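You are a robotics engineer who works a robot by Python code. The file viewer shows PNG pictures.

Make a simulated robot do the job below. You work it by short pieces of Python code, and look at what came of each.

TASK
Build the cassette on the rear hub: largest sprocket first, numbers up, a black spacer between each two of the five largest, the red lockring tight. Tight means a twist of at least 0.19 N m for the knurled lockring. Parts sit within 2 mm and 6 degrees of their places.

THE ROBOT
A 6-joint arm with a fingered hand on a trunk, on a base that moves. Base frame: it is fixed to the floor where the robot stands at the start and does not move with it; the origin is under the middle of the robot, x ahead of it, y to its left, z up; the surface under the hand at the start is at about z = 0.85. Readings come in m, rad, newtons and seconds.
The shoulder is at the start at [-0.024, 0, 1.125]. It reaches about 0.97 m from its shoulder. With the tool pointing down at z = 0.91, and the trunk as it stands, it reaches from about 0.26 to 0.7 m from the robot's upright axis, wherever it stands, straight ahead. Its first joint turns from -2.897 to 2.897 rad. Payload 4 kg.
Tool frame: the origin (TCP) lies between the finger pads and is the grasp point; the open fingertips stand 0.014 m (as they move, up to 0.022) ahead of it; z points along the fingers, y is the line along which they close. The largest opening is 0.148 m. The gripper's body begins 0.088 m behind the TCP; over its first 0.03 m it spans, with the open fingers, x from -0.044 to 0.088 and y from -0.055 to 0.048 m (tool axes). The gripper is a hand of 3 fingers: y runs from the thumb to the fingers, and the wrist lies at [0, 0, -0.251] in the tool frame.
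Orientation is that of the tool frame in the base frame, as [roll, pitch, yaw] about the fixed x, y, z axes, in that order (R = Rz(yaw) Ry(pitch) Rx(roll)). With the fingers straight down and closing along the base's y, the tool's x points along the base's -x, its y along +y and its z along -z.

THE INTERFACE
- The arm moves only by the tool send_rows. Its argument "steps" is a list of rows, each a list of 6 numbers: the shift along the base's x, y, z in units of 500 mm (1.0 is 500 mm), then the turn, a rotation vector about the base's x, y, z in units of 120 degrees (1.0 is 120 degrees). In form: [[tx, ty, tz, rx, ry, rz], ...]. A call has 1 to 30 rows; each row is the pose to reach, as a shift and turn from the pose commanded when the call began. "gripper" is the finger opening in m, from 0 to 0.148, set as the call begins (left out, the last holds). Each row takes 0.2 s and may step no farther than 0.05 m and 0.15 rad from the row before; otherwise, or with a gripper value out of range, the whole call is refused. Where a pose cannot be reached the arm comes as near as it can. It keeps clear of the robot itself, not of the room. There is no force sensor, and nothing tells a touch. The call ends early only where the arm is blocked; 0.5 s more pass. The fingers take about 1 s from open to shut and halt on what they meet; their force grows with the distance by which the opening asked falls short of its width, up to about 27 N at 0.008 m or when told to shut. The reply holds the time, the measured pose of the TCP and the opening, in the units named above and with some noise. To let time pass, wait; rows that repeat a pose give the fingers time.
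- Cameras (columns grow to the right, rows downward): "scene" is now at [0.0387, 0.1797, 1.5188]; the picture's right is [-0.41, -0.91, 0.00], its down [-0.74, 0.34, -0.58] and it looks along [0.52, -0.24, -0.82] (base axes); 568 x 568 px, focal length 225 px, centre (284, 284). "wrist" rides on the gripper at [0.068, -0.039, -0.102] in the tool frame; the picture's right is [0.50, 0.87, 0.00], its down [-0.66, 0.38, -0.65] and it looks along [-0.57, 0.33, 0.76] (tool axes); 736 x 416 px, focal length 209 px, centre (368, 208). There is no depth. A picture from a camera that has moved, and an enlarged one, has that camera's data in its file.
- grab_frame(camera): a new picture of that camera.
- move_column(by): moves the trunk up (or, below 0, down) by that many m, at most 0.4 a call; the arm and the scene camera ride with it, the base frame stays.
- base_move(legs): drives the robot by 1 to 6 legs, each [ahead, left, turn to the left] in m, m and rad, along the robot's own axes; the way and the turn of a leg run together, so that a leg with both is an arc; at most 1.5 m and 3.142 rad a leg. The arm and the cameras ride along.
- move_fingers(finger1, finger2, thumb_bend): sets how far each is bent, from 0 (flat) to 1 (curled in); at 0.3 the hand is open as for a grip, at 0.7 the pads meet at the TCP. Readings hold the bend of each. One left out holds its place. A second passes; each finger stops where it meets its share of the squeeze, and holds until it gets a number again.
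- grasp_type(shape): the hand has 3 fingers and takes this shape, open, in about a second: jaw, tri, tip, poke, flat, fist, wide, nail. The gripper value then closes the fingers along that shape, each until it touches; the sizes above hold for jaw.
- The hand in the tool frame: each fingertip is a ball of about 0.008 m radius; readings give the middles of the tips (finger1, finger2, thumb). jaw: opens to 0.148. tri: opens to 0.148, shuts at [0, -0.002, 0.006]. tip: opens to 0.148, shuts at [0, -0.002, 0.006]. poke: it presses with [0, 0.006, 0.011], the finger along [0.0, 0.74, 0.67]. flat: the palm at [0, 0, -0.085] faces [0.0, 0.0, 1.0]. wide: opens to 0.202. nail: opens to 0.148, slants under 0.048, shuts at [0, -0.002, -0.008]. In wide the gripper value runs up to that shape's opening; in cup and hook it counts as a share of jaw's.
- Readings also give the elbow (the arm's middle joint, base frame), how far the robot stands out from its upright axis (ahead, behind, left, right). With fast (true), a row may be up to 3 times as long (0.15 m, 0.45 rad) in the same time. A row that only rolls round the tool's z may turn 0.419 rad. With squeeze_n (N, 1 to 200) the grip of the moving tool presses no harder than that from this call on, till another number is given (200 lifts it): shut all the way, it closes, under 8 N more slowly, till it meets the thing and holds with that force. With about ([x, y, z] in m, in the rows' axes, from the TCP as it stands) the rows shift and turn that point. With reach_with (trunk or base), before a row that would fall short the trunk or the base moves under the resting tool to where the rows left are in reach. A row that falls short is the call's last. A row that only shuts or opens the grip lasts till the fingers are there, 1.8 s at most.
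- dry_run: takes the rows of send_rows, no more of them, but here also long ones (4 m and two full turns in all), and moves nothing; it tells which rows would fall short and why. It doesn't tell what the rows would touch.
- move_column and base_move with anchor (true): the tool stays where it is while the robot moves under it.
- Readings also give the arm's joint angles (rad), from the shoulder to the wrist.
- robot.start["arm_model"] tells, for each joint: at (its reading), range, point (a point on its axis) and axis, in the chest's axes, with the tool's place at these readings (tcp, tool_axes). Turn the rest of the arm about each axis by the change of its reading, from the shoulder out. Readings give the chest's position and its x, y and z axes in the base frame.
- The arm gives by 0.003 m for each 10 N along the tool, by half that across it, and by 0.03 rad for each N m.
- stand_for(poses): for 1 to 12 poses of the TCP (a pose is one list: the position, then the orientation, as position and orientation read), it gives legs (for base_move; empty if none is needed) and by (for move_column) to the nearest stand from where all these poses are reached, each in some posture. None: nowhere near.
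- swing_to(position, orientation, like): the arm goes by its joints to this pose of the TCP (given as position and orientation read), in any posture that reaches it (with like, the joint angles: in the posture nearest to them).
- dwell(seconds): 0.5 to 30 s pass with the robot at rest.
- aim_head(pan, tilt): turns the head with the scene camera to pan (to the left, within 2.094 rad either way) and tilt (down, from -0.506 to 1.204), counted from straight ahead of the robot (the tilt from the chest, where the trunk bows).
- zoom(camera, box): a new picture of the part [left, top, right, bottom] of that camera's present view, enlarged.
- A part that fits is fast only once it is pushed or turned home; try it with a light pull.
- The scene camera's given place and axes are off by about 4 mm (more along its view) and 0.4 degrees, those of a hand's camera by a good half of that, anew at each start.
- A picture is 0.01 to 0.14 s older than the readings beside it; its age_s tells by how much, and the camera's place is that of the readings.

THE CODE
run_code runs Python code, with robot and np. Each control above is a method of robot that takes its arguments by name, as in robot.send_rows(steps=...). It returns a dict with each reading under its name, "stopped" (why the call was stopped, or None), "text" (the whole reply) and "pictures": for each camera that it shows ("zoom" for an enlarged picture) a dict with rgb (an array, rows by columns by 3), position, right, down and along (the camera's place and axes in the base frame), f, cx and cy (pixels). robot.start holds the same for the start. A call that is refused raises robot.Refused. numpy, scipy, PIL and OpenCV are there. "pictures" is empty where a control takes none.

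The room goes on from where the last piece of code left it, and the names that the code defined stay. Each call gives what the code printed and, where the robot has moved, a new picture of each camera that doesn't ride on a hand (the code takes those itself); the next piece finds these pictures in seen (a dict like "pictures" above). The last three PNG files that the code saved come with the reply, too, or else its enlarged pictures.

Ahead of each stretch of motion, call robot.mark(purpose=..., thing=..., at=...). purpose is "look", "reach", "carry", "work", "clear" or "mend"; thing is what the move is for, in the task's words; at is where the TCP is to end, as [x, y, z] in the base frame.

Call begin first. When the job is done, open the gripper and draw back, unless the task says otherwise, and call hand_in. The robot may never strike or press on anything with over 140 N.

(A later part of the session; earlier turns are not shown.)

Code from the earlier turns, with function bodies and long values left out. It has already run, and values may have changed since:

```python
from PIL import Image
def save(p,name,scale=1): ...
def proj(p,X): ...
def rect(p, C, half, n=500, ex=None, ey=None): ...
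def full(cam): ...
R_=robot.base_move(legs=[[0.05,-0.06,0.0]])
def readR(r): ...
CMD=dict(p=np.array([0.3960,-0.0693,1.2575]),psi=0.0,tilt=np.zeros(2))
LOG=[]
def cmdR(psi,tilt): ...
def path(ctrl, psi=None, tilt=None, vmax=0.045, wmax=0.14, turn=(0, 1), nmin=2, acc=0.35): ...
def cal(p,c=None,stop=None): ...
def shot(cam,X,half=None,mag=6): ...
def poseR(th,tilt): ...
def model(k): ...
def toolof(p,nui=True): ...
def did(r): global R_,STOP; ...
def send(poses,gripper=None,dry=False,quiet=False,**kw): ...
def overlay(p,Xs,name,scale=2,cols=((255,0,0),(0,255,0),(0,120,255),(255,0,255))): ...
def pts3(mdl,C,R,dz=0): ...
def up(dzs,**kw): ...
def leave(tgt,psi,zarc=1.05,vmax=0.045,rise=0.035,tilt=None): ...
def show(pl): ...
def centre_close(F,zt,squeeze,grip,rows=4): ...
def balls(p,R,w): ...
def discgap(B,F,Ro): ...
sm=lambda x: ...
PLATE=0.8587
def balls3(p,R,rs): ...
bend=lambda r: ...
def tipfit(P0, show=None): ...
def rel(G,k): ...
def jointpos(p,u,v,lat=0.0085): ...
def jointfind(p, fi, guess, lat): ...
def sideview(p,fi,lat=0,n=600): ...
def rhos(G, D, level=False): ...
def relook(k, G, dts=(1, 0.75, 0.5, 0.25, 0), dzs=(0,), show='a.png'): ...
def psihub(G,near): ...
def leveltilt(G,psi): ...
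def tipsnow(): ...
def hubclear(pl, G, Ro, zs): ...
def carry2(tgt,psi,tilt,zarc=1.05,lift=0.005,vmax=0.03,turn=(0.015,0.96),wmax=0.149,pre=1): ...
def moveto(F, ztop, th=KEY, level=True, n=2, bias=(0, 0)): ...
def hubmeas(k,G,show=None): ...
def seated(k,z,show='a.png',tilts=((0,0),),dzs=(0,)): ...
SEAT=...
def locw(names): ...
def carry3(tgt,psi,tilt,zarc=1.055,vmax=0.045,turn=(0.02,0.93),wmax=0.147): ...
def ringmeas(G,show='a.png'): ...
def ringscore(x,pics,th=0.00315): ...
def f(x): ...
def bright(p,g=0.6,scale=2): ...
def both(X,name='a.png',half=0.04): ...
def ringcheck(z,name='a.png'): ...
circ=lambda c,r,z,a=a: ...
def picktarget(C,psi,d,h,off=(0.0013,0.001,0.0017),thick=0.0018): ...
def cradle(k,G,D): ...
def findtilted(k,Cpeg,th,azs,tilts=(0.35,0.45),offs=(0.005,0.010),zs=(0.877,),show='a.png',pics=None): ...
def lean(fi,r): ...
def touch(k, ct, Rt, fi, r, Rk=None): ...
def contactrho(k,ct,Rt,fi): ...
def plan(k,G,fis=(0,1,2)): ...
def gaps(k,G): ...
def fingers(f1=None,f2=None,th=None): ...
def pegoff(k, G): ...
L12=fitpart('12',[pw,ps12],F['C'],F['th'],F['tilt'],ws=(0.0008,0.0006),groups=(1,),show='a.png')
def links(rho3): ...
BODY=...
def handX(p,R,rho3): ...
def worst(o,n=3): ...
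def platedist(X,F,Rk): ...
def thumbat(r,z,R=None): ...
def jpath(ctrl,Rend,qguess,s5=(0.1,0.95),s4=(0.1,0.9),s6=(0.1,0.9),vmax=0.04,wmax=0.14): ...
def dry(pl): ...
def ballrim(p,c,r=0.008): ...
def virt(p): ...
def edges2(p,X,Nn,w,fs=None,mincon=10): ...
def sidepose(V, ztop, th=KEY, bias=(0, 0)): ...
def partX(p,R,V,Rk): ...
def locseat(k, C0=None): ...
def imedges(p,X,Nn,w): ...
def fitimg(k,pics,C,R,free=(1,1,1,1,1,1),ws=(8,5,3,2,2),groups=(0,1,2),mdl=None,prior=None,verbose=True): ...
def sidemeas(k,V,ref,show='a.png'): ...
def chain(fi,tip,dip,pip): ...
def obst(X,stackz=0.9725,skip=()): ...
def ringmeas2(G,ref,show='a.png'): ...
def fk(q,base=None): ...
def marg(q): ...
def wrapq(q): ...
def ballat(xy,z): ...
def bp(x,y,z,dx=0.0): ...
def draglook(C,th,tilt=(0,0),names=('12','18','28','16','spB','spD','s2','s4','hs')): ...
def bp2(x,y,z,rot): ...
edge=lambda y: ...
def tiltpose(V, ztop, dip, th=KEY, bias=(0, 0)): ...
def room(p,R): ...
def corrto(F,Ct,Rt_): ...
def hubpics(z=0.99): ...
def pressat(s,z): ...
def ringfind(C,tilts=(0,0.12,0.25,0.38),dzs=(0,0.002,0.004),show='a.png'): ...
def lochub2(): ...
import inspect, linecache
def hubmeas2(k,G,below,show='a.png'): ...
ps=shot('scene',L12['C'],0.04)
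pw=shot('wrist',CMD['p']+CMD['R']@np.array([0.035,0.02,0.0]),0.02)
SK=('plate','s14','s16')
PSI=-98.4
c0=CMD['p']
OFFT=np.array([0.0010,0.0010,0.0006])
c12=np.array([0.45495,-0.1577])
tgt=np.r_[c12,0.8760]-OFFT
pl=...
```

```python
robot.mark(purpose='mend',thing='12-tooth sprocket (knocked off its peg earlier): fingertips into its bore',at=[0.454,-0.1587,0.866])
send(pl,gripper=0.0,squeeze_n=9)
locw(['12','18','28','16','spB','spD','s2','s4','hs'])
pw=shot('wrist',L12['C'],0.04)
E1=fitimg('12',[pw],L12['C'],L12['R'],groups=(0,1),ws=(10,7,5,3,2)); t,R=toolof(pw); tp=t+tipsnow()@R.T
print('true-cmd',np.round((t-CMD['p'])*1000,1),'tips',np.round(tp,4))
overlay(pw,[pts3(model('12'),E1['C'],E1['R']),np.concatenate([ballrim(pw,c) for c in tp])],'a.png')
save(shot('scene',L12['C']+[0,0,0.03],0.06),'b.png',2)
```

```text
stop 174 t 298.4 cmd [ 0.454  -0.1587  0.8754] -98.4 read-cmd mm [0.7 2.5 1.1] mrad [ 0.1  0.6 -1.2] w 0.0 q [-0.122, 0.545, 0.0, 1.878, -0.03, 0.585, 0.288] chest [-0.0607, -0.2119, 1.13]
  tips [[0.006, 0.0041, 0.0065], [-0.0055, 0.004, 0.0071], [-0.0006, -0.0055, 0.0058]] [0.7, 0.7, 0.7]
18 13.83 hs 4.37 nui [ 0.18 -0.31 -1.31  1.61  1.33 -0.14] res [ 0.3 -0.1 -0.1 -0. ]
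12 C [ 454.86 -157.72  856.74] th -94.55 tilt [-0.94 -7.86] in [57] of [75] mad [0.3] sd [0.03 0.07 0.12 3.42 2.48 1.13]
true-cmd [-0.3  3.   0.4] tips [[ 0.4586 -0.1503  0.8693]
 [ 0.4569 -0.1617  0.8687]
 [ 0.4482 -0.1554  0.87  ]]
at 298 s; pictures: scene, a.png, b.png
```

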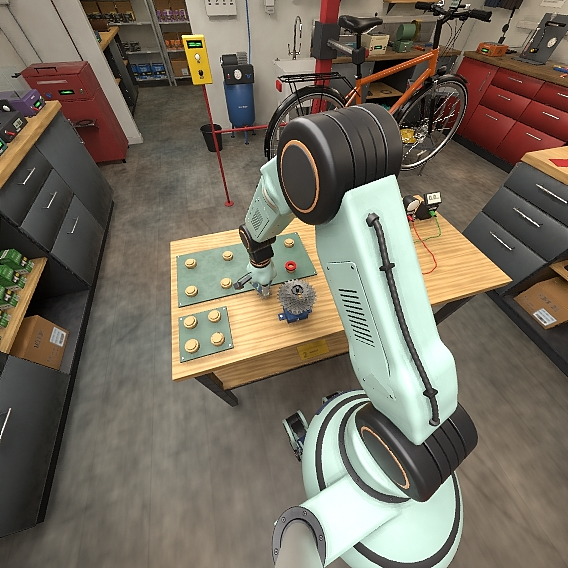

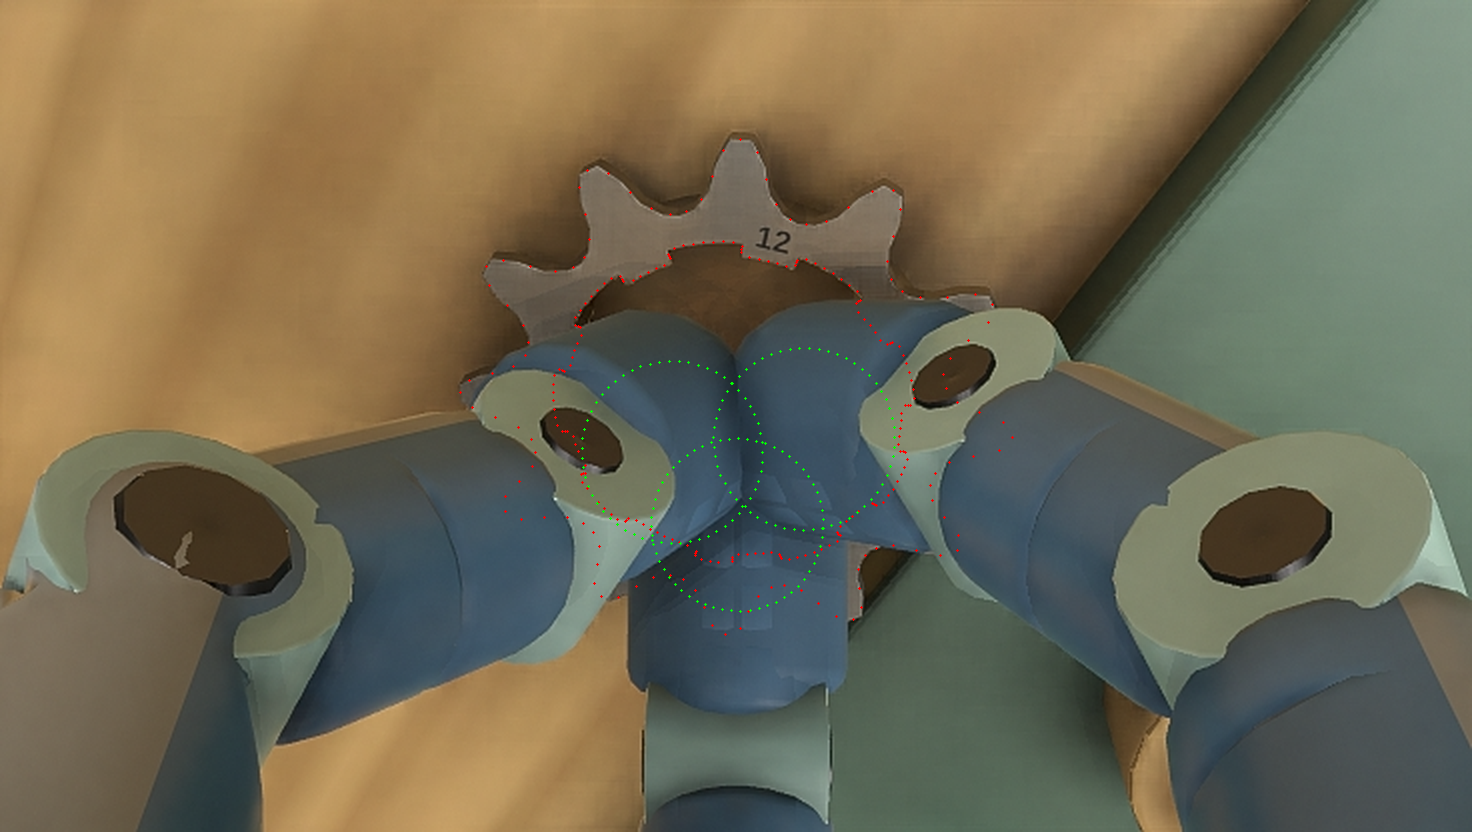

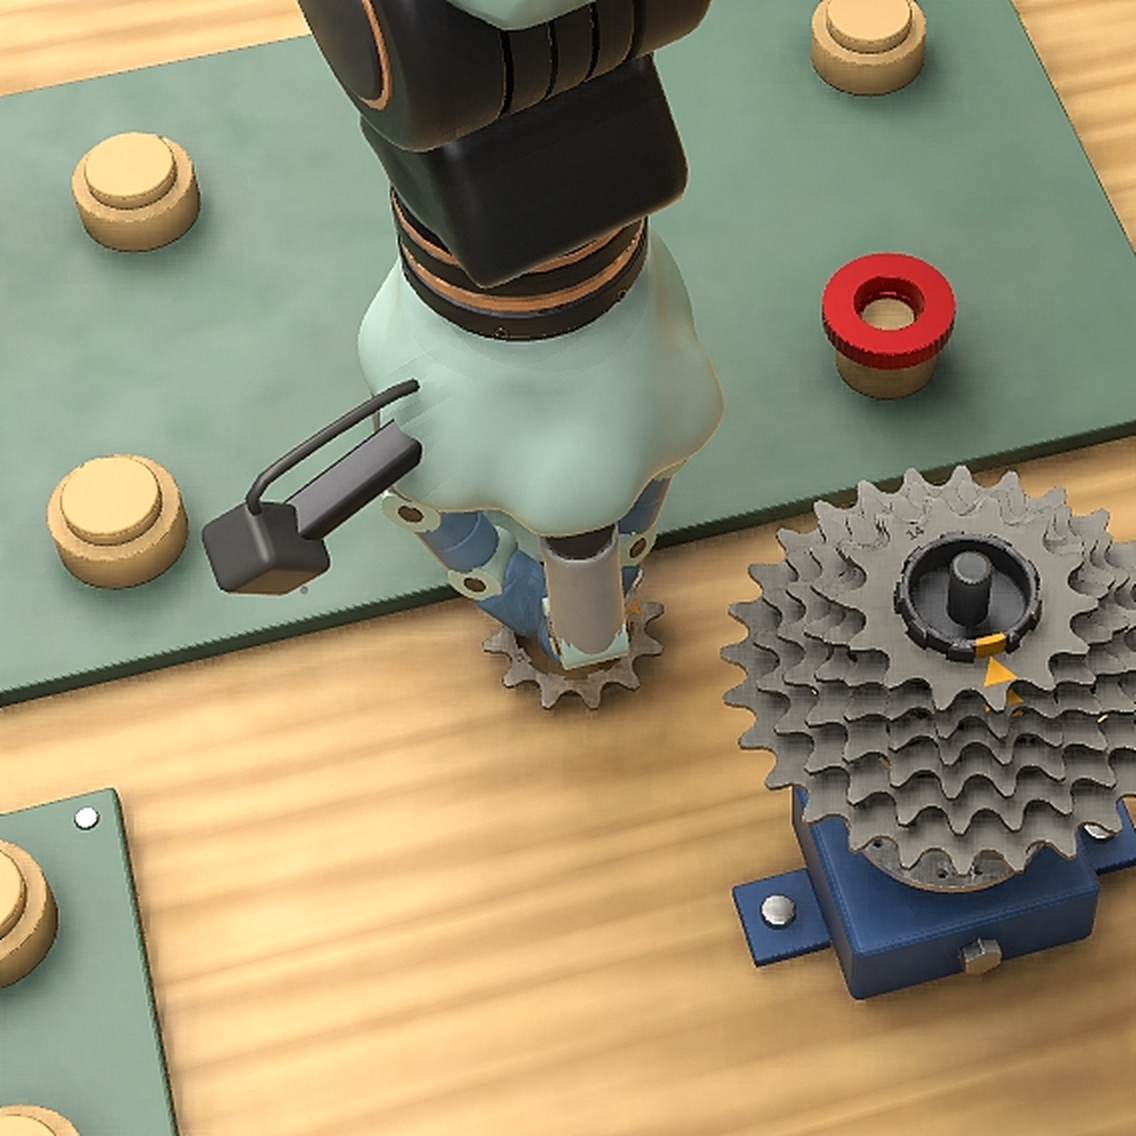

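```python
robot.mark(purpose='mend',thing='12-tooth sprocket: slide it clear of the plate edge',at=[0.426,-0.135,0.866])
send([(np.array(q),PSI,np.zeros(2)) for q in [(0.4540,-0.1592,0.8725),(0.4528,-0.159,0.869),(0.4495,-0.1578,0.867),(0.444,-0.154,0.8662),(0.437,-0.147,0.866),(0.430,-0.139,0.866),(0.4265,-0.135,0.866)]])
def find12(C,th,tilt=(0,0),dths=(-20,-10,0,10,20),ds=(-0.003,0,0.003),cam='wrist',show='a.png',free=(1,1,0,0,0,1)):
    pw=shot(cam,C,0.04); best=None
    for dth in dths:
        for dx in ds:
            for dy in ds:
                try: F=fitimg('12',[pw],C+[dx,dy,0],poseR(th+dth,tilt),free=free,ws=(12,8,5,3) if cam=='wrist' else (6,4,3),groups=(0,1),verbose=False)
                except Exception: continue
                if best is None or F['n'][0]>best['n'][0]: best=F
    F=fitimg('12',[pw],best['C'],best['R'],ws=(5,3,2,2),groups=(0,1),free=free); t,R=toolof(pw); F['pw']=pw
    if cam=='wrist': F['ct']=(F['C']-t)@R; F['Rt']=R.T@F['R']; print('true-cmd',np.round((t-CMD['p'])*1000,1),'in tool',np.round(F['ct']*1000,2))
    if show: overlay(pw,[pts3(model('12'),F['C'],F['R'])],show)
    return F
locw(['12','18','28','16','spB','spD','s2','s4','hs'])
E2=find12(np.array([0.430,-0.137,0.8538]),-94.6)
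save(shot('scene',np.array([0.43,-0.137,0.87]),0.06),'b.png',2)
```

```text
stop 175 t 300.3 cmd [ 0.4265 -0.135   0.866 ] -98.4 read-cmd mm [ 0.8  1.  -0.3] mrad [-0.2 -1.6 -1.2] w 0.0 q [-0.178, 0.527, 0.0, 1.963, -0.049, 0.517, 0.361] chest [-0.0606, -0.212, 1.13]
  tips [[0.0072, 0.0043, 0.0072], [-0.0054, 0.0033, 0.0072], [0.0001, -0.0059, 0.007]] [0.7, 0.7, 0.7]
18 13.85 hs 4.4 nui [-0.03 -0.04 -0.85  0.2   0.67 -0.95] res [ 0.2 -0.1 -0.1  0.1]
12 C [ 430.37 -136.29  853.8 ] th -98.91 tilt [-0.  0.] in [45] of [72] mad [0.51] sd [0.02 0.02 0.   0.   0.   0.84]
true-cmd [ 0.5  2.1 -0.3] in tool [-2.87  3.79 11.95]
at 300 s; pictures: scene, a.png, b.png
```

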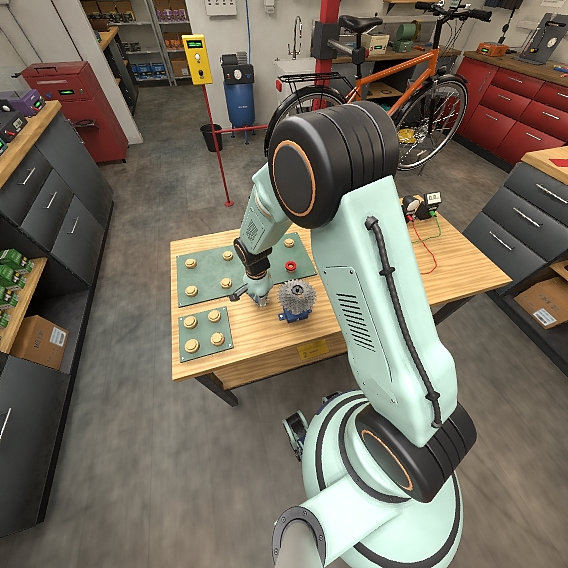

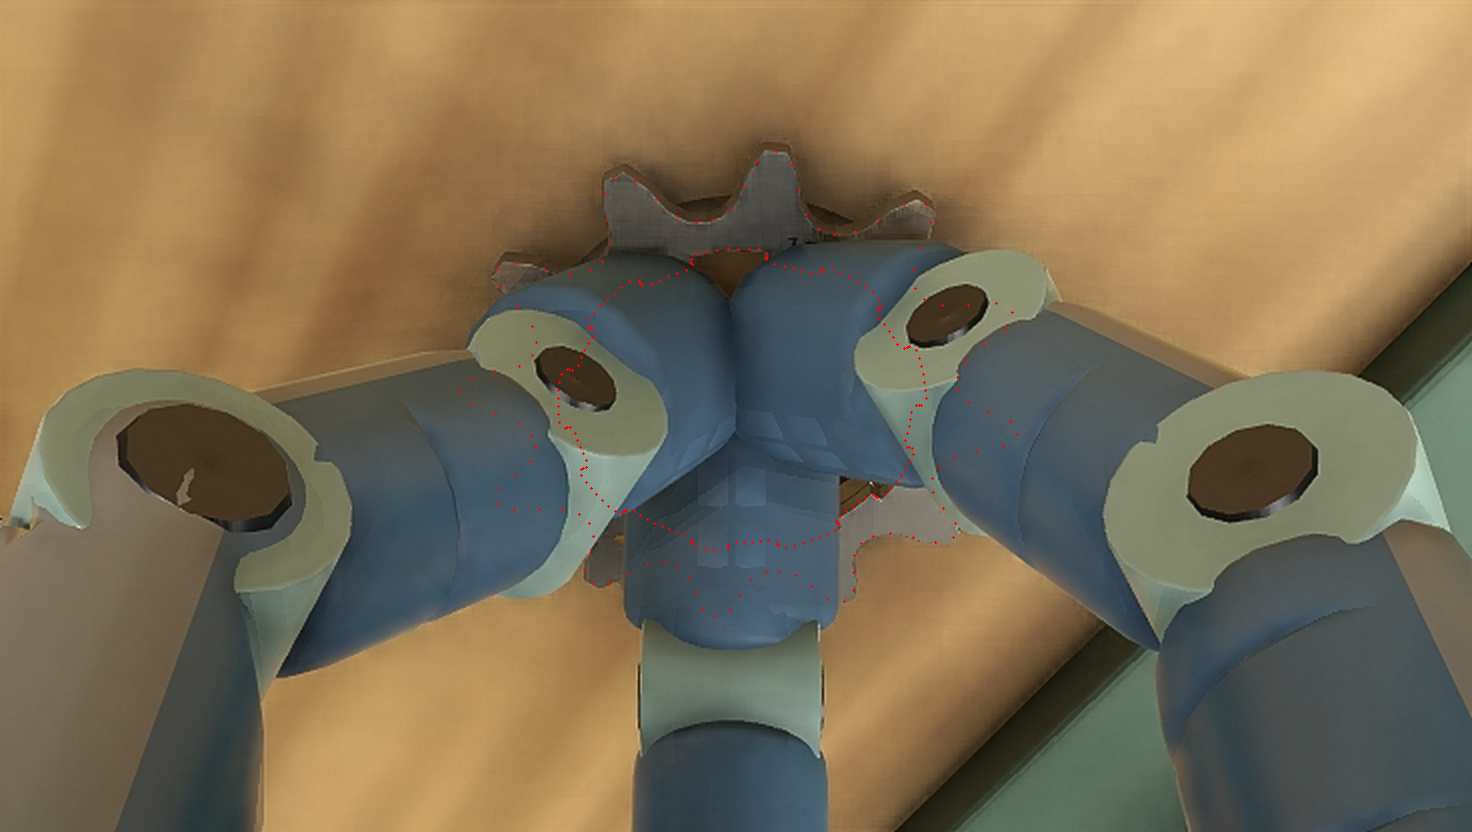

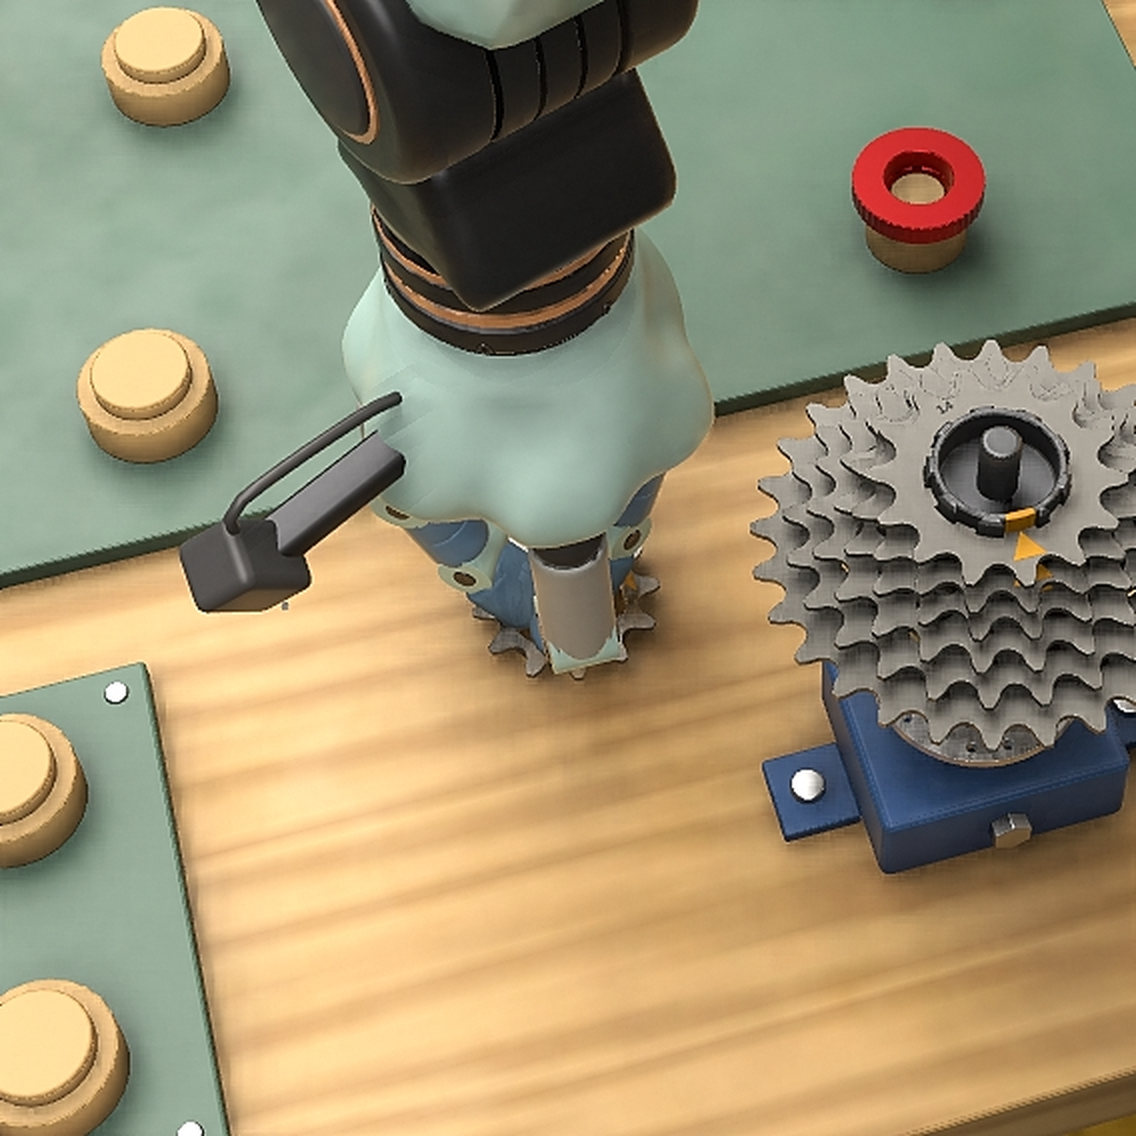

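```python
robot.mark(purpose='reach',thing='12-tooth sprocket',at=[0.4295,-0.138,0.855])
h=np.array([0.4295,-0.1380,0.890])
send([(np.array([0.427,-0.1358,0.870]),PSI,np.zeros(2)),(np.array([0.4288,-0.1375,0.882]),PSI,np.zeros(2)),(h,PSI,np.zeros(2))],quiet=True)
r=robot.grasp_type(shape='nail'); did(r); print(r['fingertips'],r['width'],r['bend'])
send([(h+[0,0,dz],PSI,np.zeros(2)) for dz in(-0.001,-0.004,-0.008,-0.012,-0.014)],gripper=0.056,squeeze_n=200)
print(np.hypot(*tipsnow()[:,:2].T))
locw(['12','18','28','16','spB','spD','s2','s4','hs'])
E3=find12(E2['C'],E2['th'],dths=(0,),ds=(0,),show=None,free=(1,1,1,1,1,1))
pw=cal(dict(full('wrist'),cam='wrist')); t,R=toolof(pw); tp=t+tipsnow()@R.T
pz=shot('wrist',t,0.06); overlay(pz,[pts3(model('12'),E3['C'],E3['R']),np.concatenate([ballrim(pz,c) for c in tp])],'a.png')
save(shot('scene',np.array([0.43,-0.137,0.88]),0.06),'b.png',2)
```

```text
[[0.0663, 0.038, 0.0077], [-0.068, 0.0383, 0.0079], [-0.0006, -0.0767, 0.0074]] 0.1385 [0.33, 0.32, 0.33]
stop 178 t 303.7 cmd [ 0.4295 -0.138   0.876 ] -98.4 read-cmd mm [0.5 1.5 1.2] mrad [-0.5 -3.6  0.8] w 0.0642 q [-0.173, 0.508, 0.0, 1.955, -0.044, 0.545, 0.351] chest [-0.0606, -0.212, 1.13]
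  tips [[0.0315, 0.0182, -0.0015], [-0.0322, 0.0173, -0.0024], [0.0002, -0.0453, 0.0048]] [0.56, 0.56, 0.49]
[0.0364 0.0366 0.0453]
12 13.84 18 13.93 nui [ 0.25 -0.04  0.48 -0.15 -0.11 -0.47] res [ 0.2 -0.1 -0.2  0.1]
12 C [ 430.32 -135.9   853.98] th -99.03 tilt [-0.1  -0.05] in [255] of [266] mad [0.19] sd [0.02 0.03 0.06 1.19 1.21 0.52]
true-cmd [0.3 3.  0.5] in tool [-0.81  0.58 22.48]
at 304 s; pictures: scene, a.png, b.png
```

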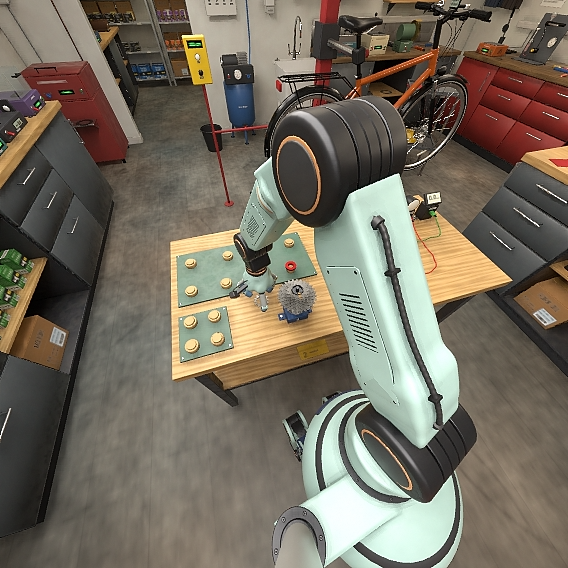

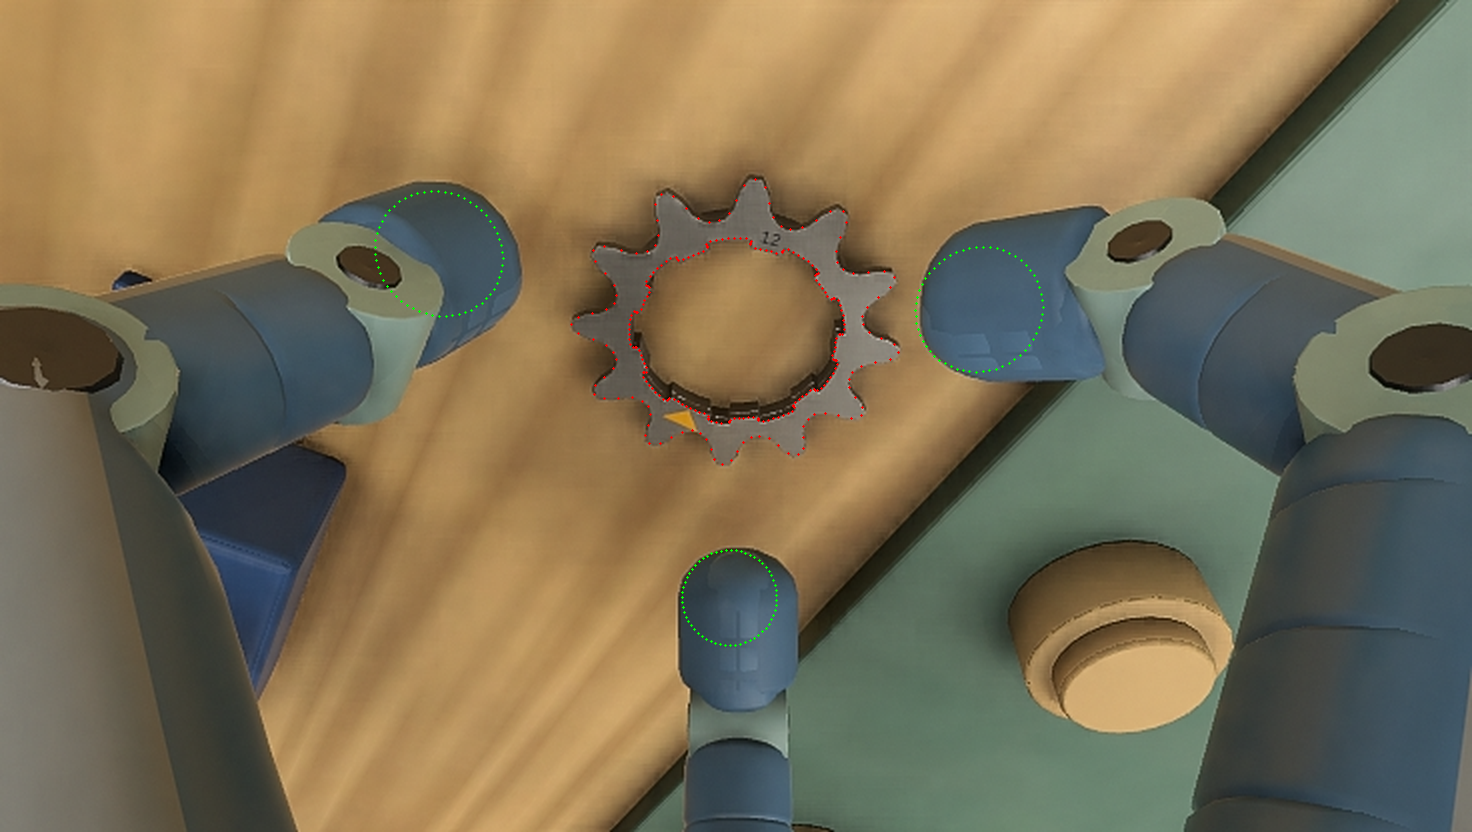

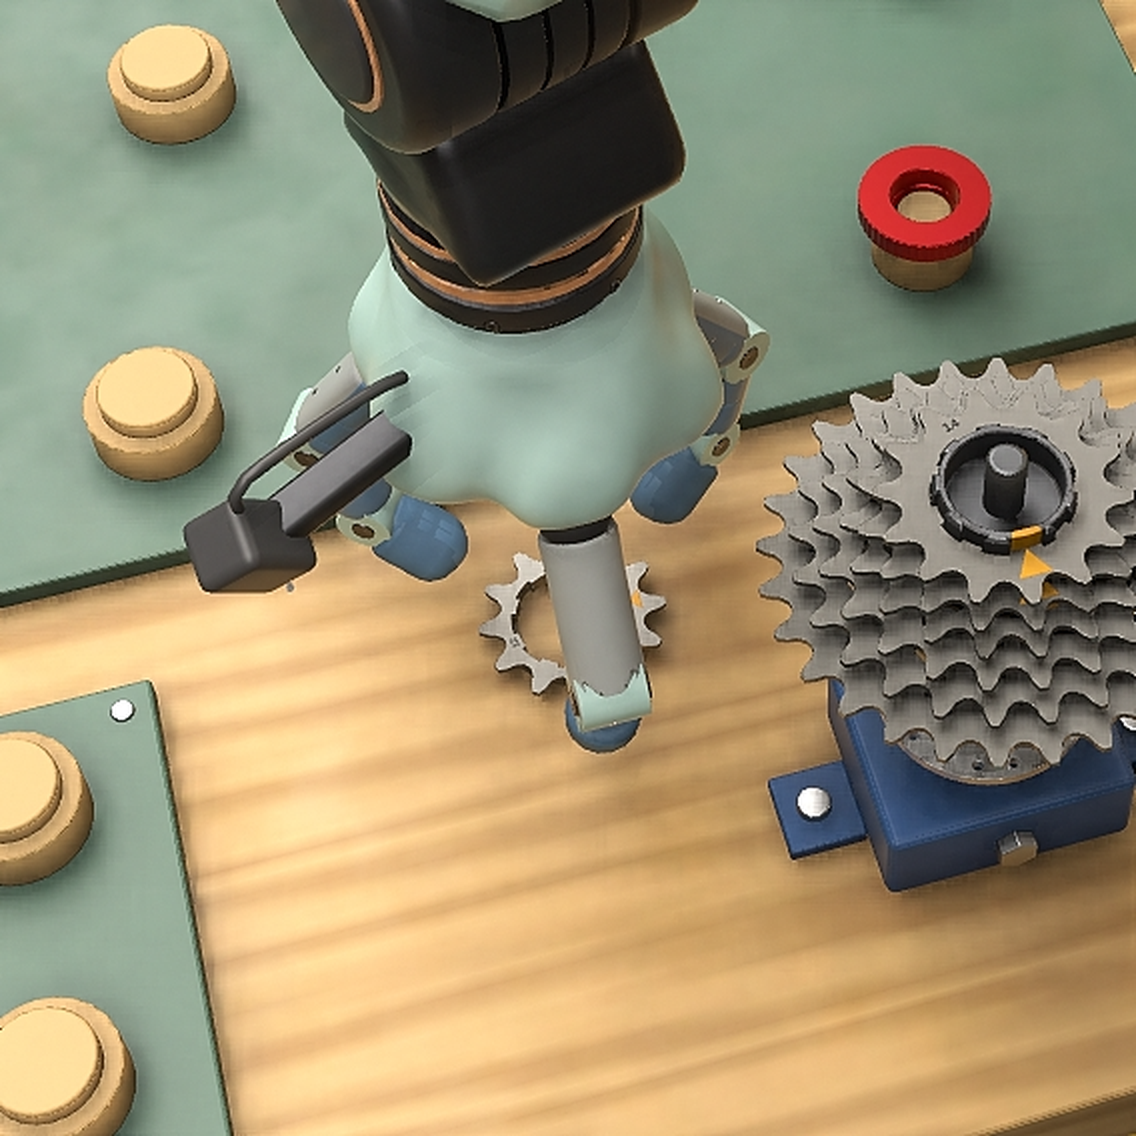

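```python
ims=[]
for c in tp:
    pz=shot('wrist',c,0.016); u,v=proj(pz,c)[0]
    im=overlay(pz,[ballrim(pz,c)],None,scale=1); u=int(np.clip(u,208,736-208)); ims.append(im[:416,u-208:u+208])
Image.fromarray(np.concatenate(ims,1)).resize((1872,624),Image.LANCZOS).save('a.png')
ps=shot('scene',tp.mean(0),0.03); im=overlay(ps,[np.concatenate([ballrim(ps,c) for c in tp])],None,scale=5); u,v=proj(ps,tp.mean(0))[0]*5
Image.fromarray(im[int(v)-450:int(v)+500,int(u)-600:int(u)+600]).save('b.png')
print(R_['text']); print([k for k in robot.start.keys()])
```

```text
t: 303.7
position: [0.43, -0.1365, 0.8772]
orientation: [3.138, 0.0, 1.425]
width: 0.0642
shape: nail
bend: [0.56, 0.56, 0.49]
fingertips: [[0.0315, 0.0182, -0.0015], [-0.0322, 0.0173, -0.0024], [0.0002, -0.0453, 0.0048]]
joint angles: [-0.173, 0.508, 0.0, 1.955, -0.044, 0.545, 0.351]
elbow: [0.2207, -0.1782, 1.4031]
joints allow a turn about the tool's z of: [2.618, -3.316]
trunk travel left (down, up): [-0.275, 0.042]
robot x, y, heading: [-0.0013, -0.2108, -0.007]
stands out: [0.492, 0.278, 0.354, 0.26]
chest position: [-0.0606, -0.212, 1.13]
chest axes: [[0.9912, -0.0041, -0.1322], [0.0041, 1.0, 0.0], [0.1322, -0.0005, 0.9912]]
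head pan, tilt: [-0.428, 0.956]
['stopped', 'text', 't', 'position', 'orientation', 'width', 'shape', 'bend', 'fingertips', 'joint angles', 'elbow', 'trunk travel left (down, up)', 'robot x, y, heading', 'stands out', 'chest position', 'chest axes', 'head pan, tilt', 'pictures', 'arm_model']
at 304 s; pictures: a.png, b.png
```

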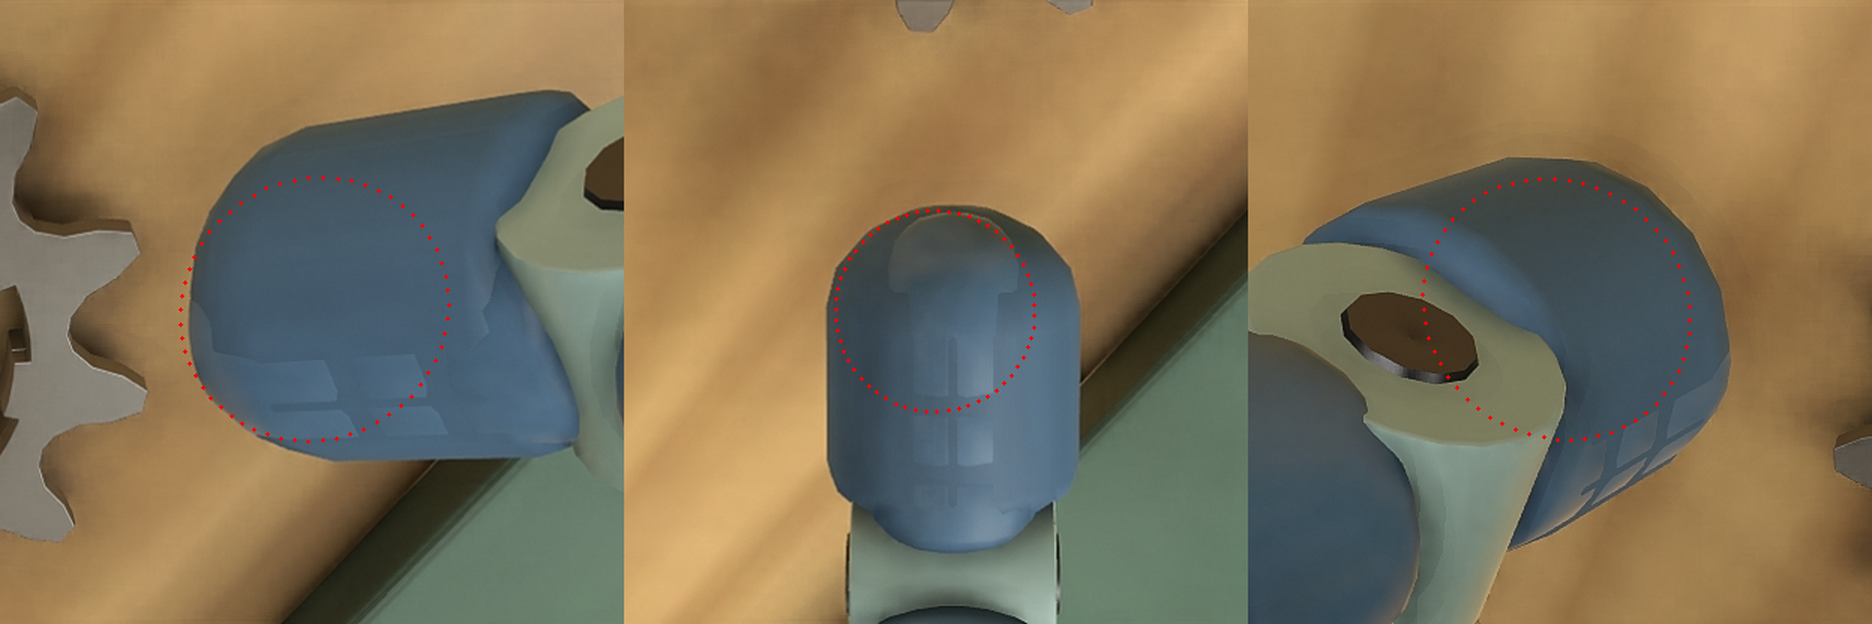

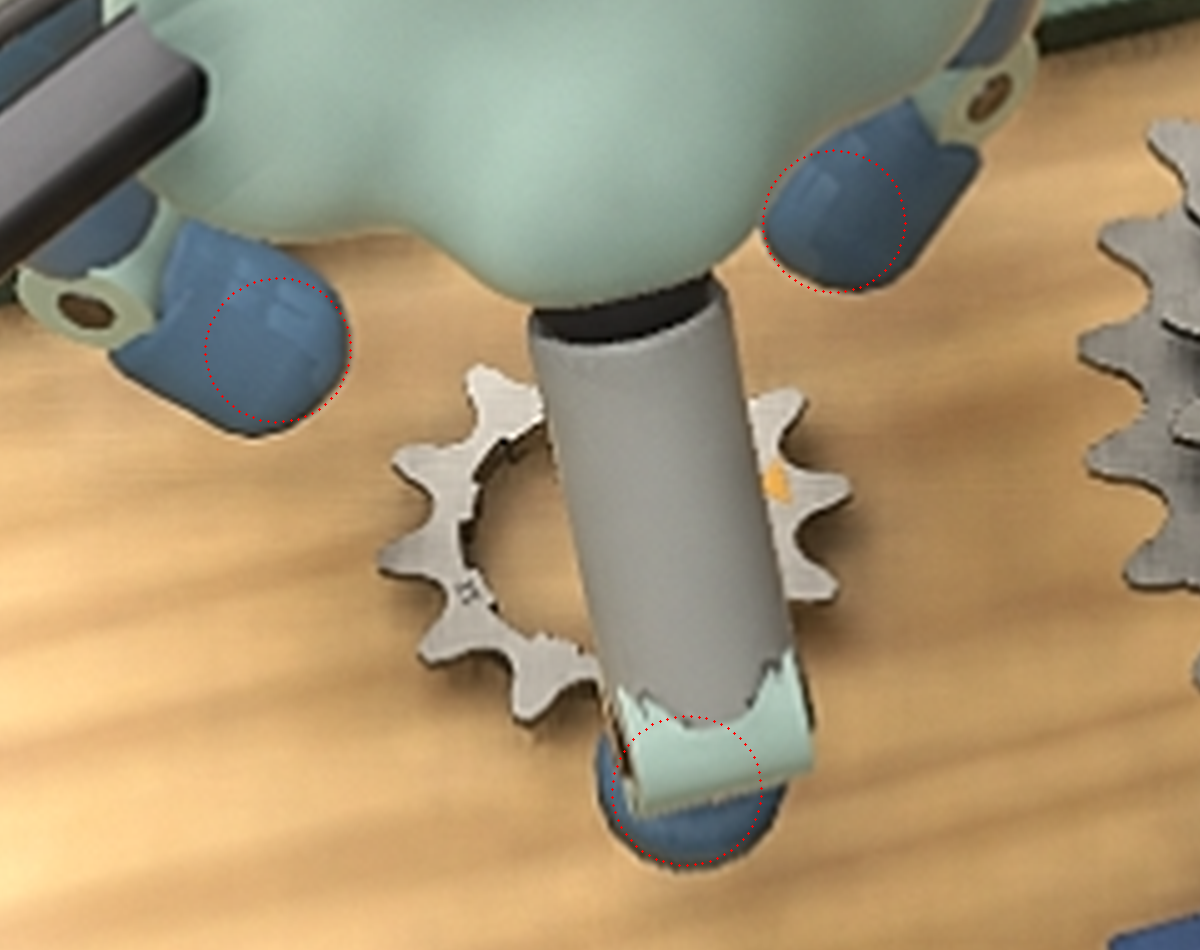

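```python
p=CMD['p']+CMD['R']@np.array([-0.0005,0,0])
send([(p+[0,0,dz],PSI,np.zeros(2)) for dz in(-0.001,-0.003,-0.004)],gripper=0.048)
print(np.hypot(*tipsnow()[:,:2].T))
locw(['12','18','28','16','spB','spD','s2','s4','hs'])
E3=find12(E3['C'],E3['th'],dths=(0,),ds=(0,),show=None,free=(1,1,1,1,1,1))
def tipview(F=None,name='a.png'):
    pw=cal(dict(full('wrist'),cam='wrist')); t,R=toolof(pw); tp=t+tipsnow()@R.T
    pz=shot('wrist',t,0.05); overlay(pz,[pts3(model('12'),F['C'],F['R']) if F else tp,np.concatenate([ballrim(pz,c) for c in tp])],name)
    ps=shot('scene',tp.mean(0),0.03); im=overlay(ps,[np.concatenate([ballrim(ps,c) for c in tp])],None,scale=5); u,v=proj(ps,tp.mean(0))[0]*5
    Image.fromarray(im[int(v)-450:int(v)+500,int(u)-600:int(u)+600]).save('b.png'); print('tips world',np.round(tp*1000,1)); return tp
tp=tipview(E3)
```

```text
stop 179 t 304.9 cmd [ 0.4294 -0.1385  0.872 ] -98.4 read-cmd mm [2.  1.1 1.2] mrad [-0.7 -4.5  0.8] w 0.0486 q [-0.169, 0.52, 0.0, 1.953, -0.044, 0.536, 0.347] chest [-0.0606, -0.212, 1.13]
  tips [[0.0268, 0.0164, -0.0085], [-0.0264, 0.0148, -0.0093], [0.0005, -0.0324, -0.0074]] [0.61, 0.61, 0.49]
[0.0314 0.0303 0.0324]
12 13.85 18 13.95 nui [-0.12 -0.4   0.22  1.39 -0.63 -0.17] res [-0.1 -0.2  0.   0.1]
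12 C [ 430.44 -135.9   853.77] th -99.02 tilt [-0.16 -0.1 ] in [245] of [259] mad [0.21] sd [0.02 0.04 0.06 1.22 1.24 0.52]
true-cmd [ 1.6  2.3 -0.2] in tool [ 0.17 -0.62 18.  ]
tips world [[ 451.1 -112.1  880.4]
 [ 441.7 -164.5  881.1]
 [ 399.  -131.   879.1]]
at 305 s; pictures: scene, a.png, b.png
```

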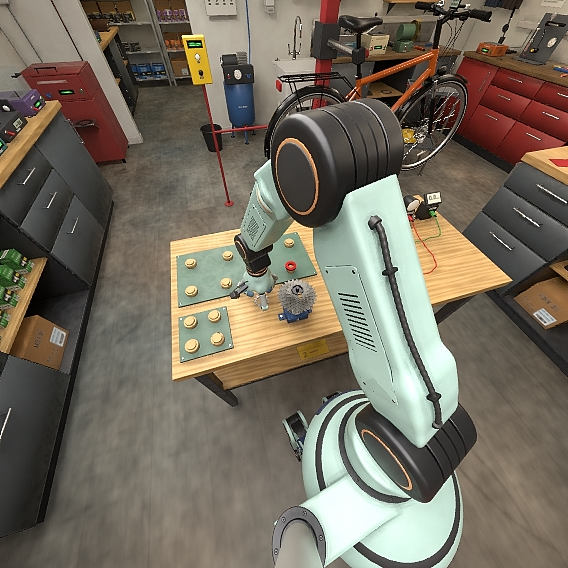

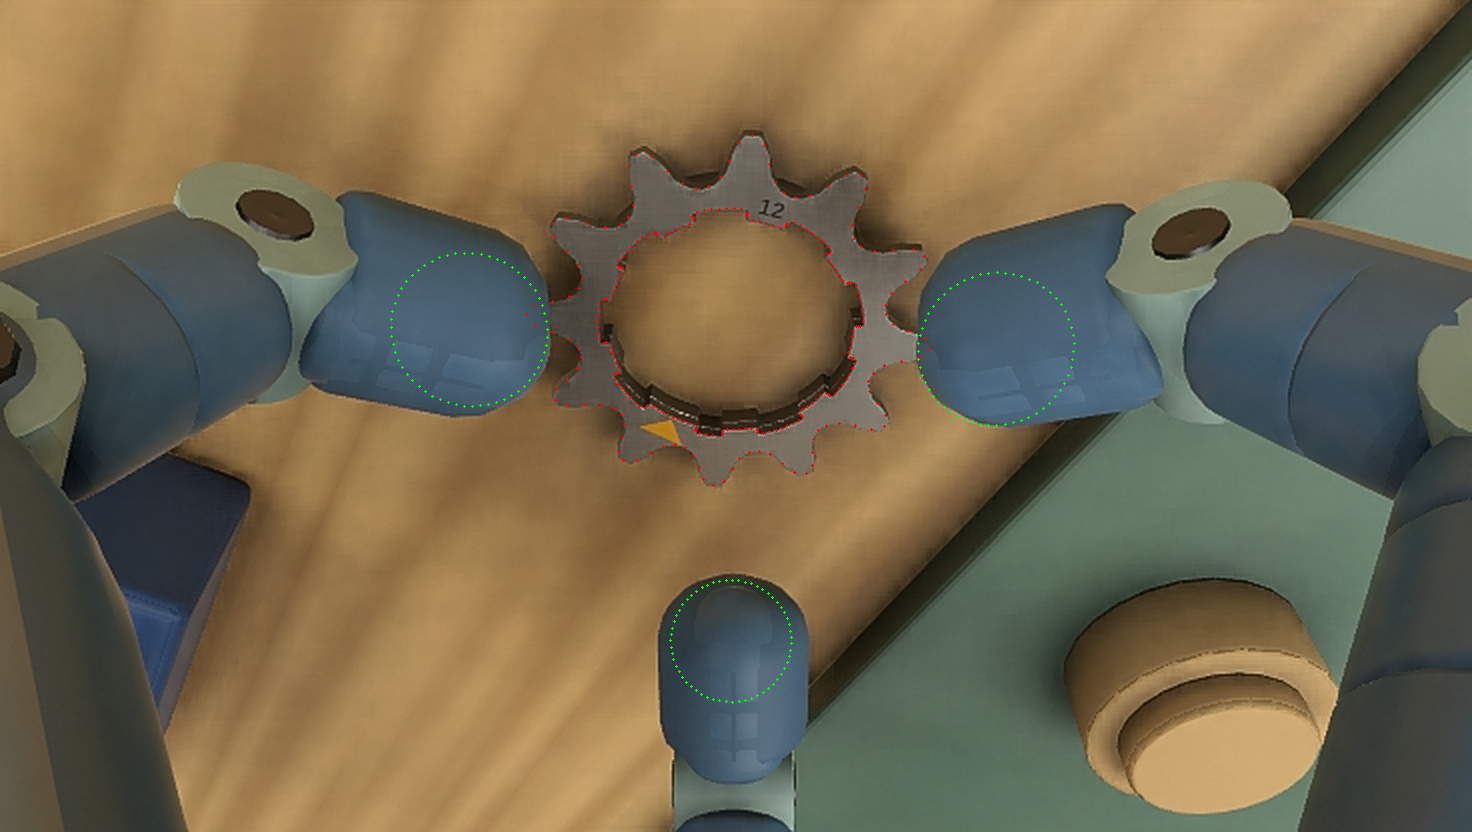

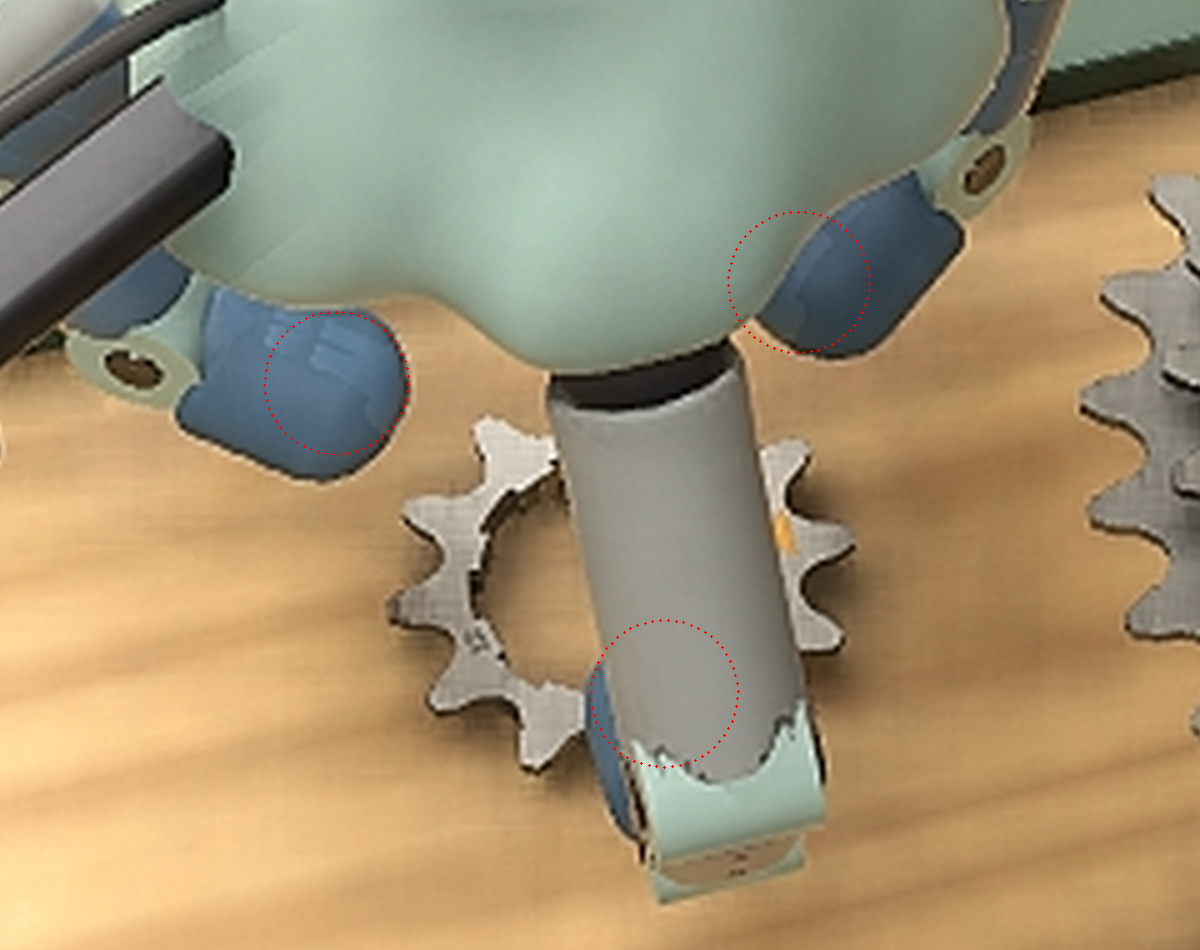

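```python
p=CMD['p']+CMD['R']@np.array([0.0001,-0.0004,0])
send([(p+[0,0,dz],PSI,np.zeros(2)) for dz in(-0.004,-0.010,-0.0145,-0.017)])
print(np.hypot(*tipsnow()[:,:2].T))
locw(['12','18','28','16','spB','spD','s2','s4','hs'])
E4=find12(E3['C'],E3['th'],dths=(0,),ds=(0,),show=None,free=(1,1,1,1,1,1)); tp=tipview(E4)
```

```text
stop 180 t 306.1 cmd [ 0.429  -0.1383  0.855 ] -98.4 read-cmd mm [1.5 2.  1.2] mrad [-0.7 -4.5  0.8] w 0.0486 q [-0.169, 0.555, 0.0, 1.957, -0.047, 0.497, 0.351] chest [-0.0606, -0.212, 1.13]
  tips [[0.0284, 0.0155, -0.0077], [-0.028, 0.0159, -0.0076], [0.0005, -0.0324, -0.0074]] [0.61, 0.61, 0.49]
[0.0324 0.0322 0.0324]
12 C [ 430.15 -135.61  854.11] th -98.97 tilt [-0.11  0.1 ] in [238] of [258] mad [0.23] sd [0.02 0.04 0.05 1.12 1.06 0.53]
true-cmd [0.3 2.7 0.2] in tool [0.19 0.83 1.05]
tips world [[ 448.8 -109.8  862.9]
 [ 441.  -165.7  862.7]
 [ 397.3 -130.5  862.5]]
at 306 s; pictures: scene, a.png, b.png
```

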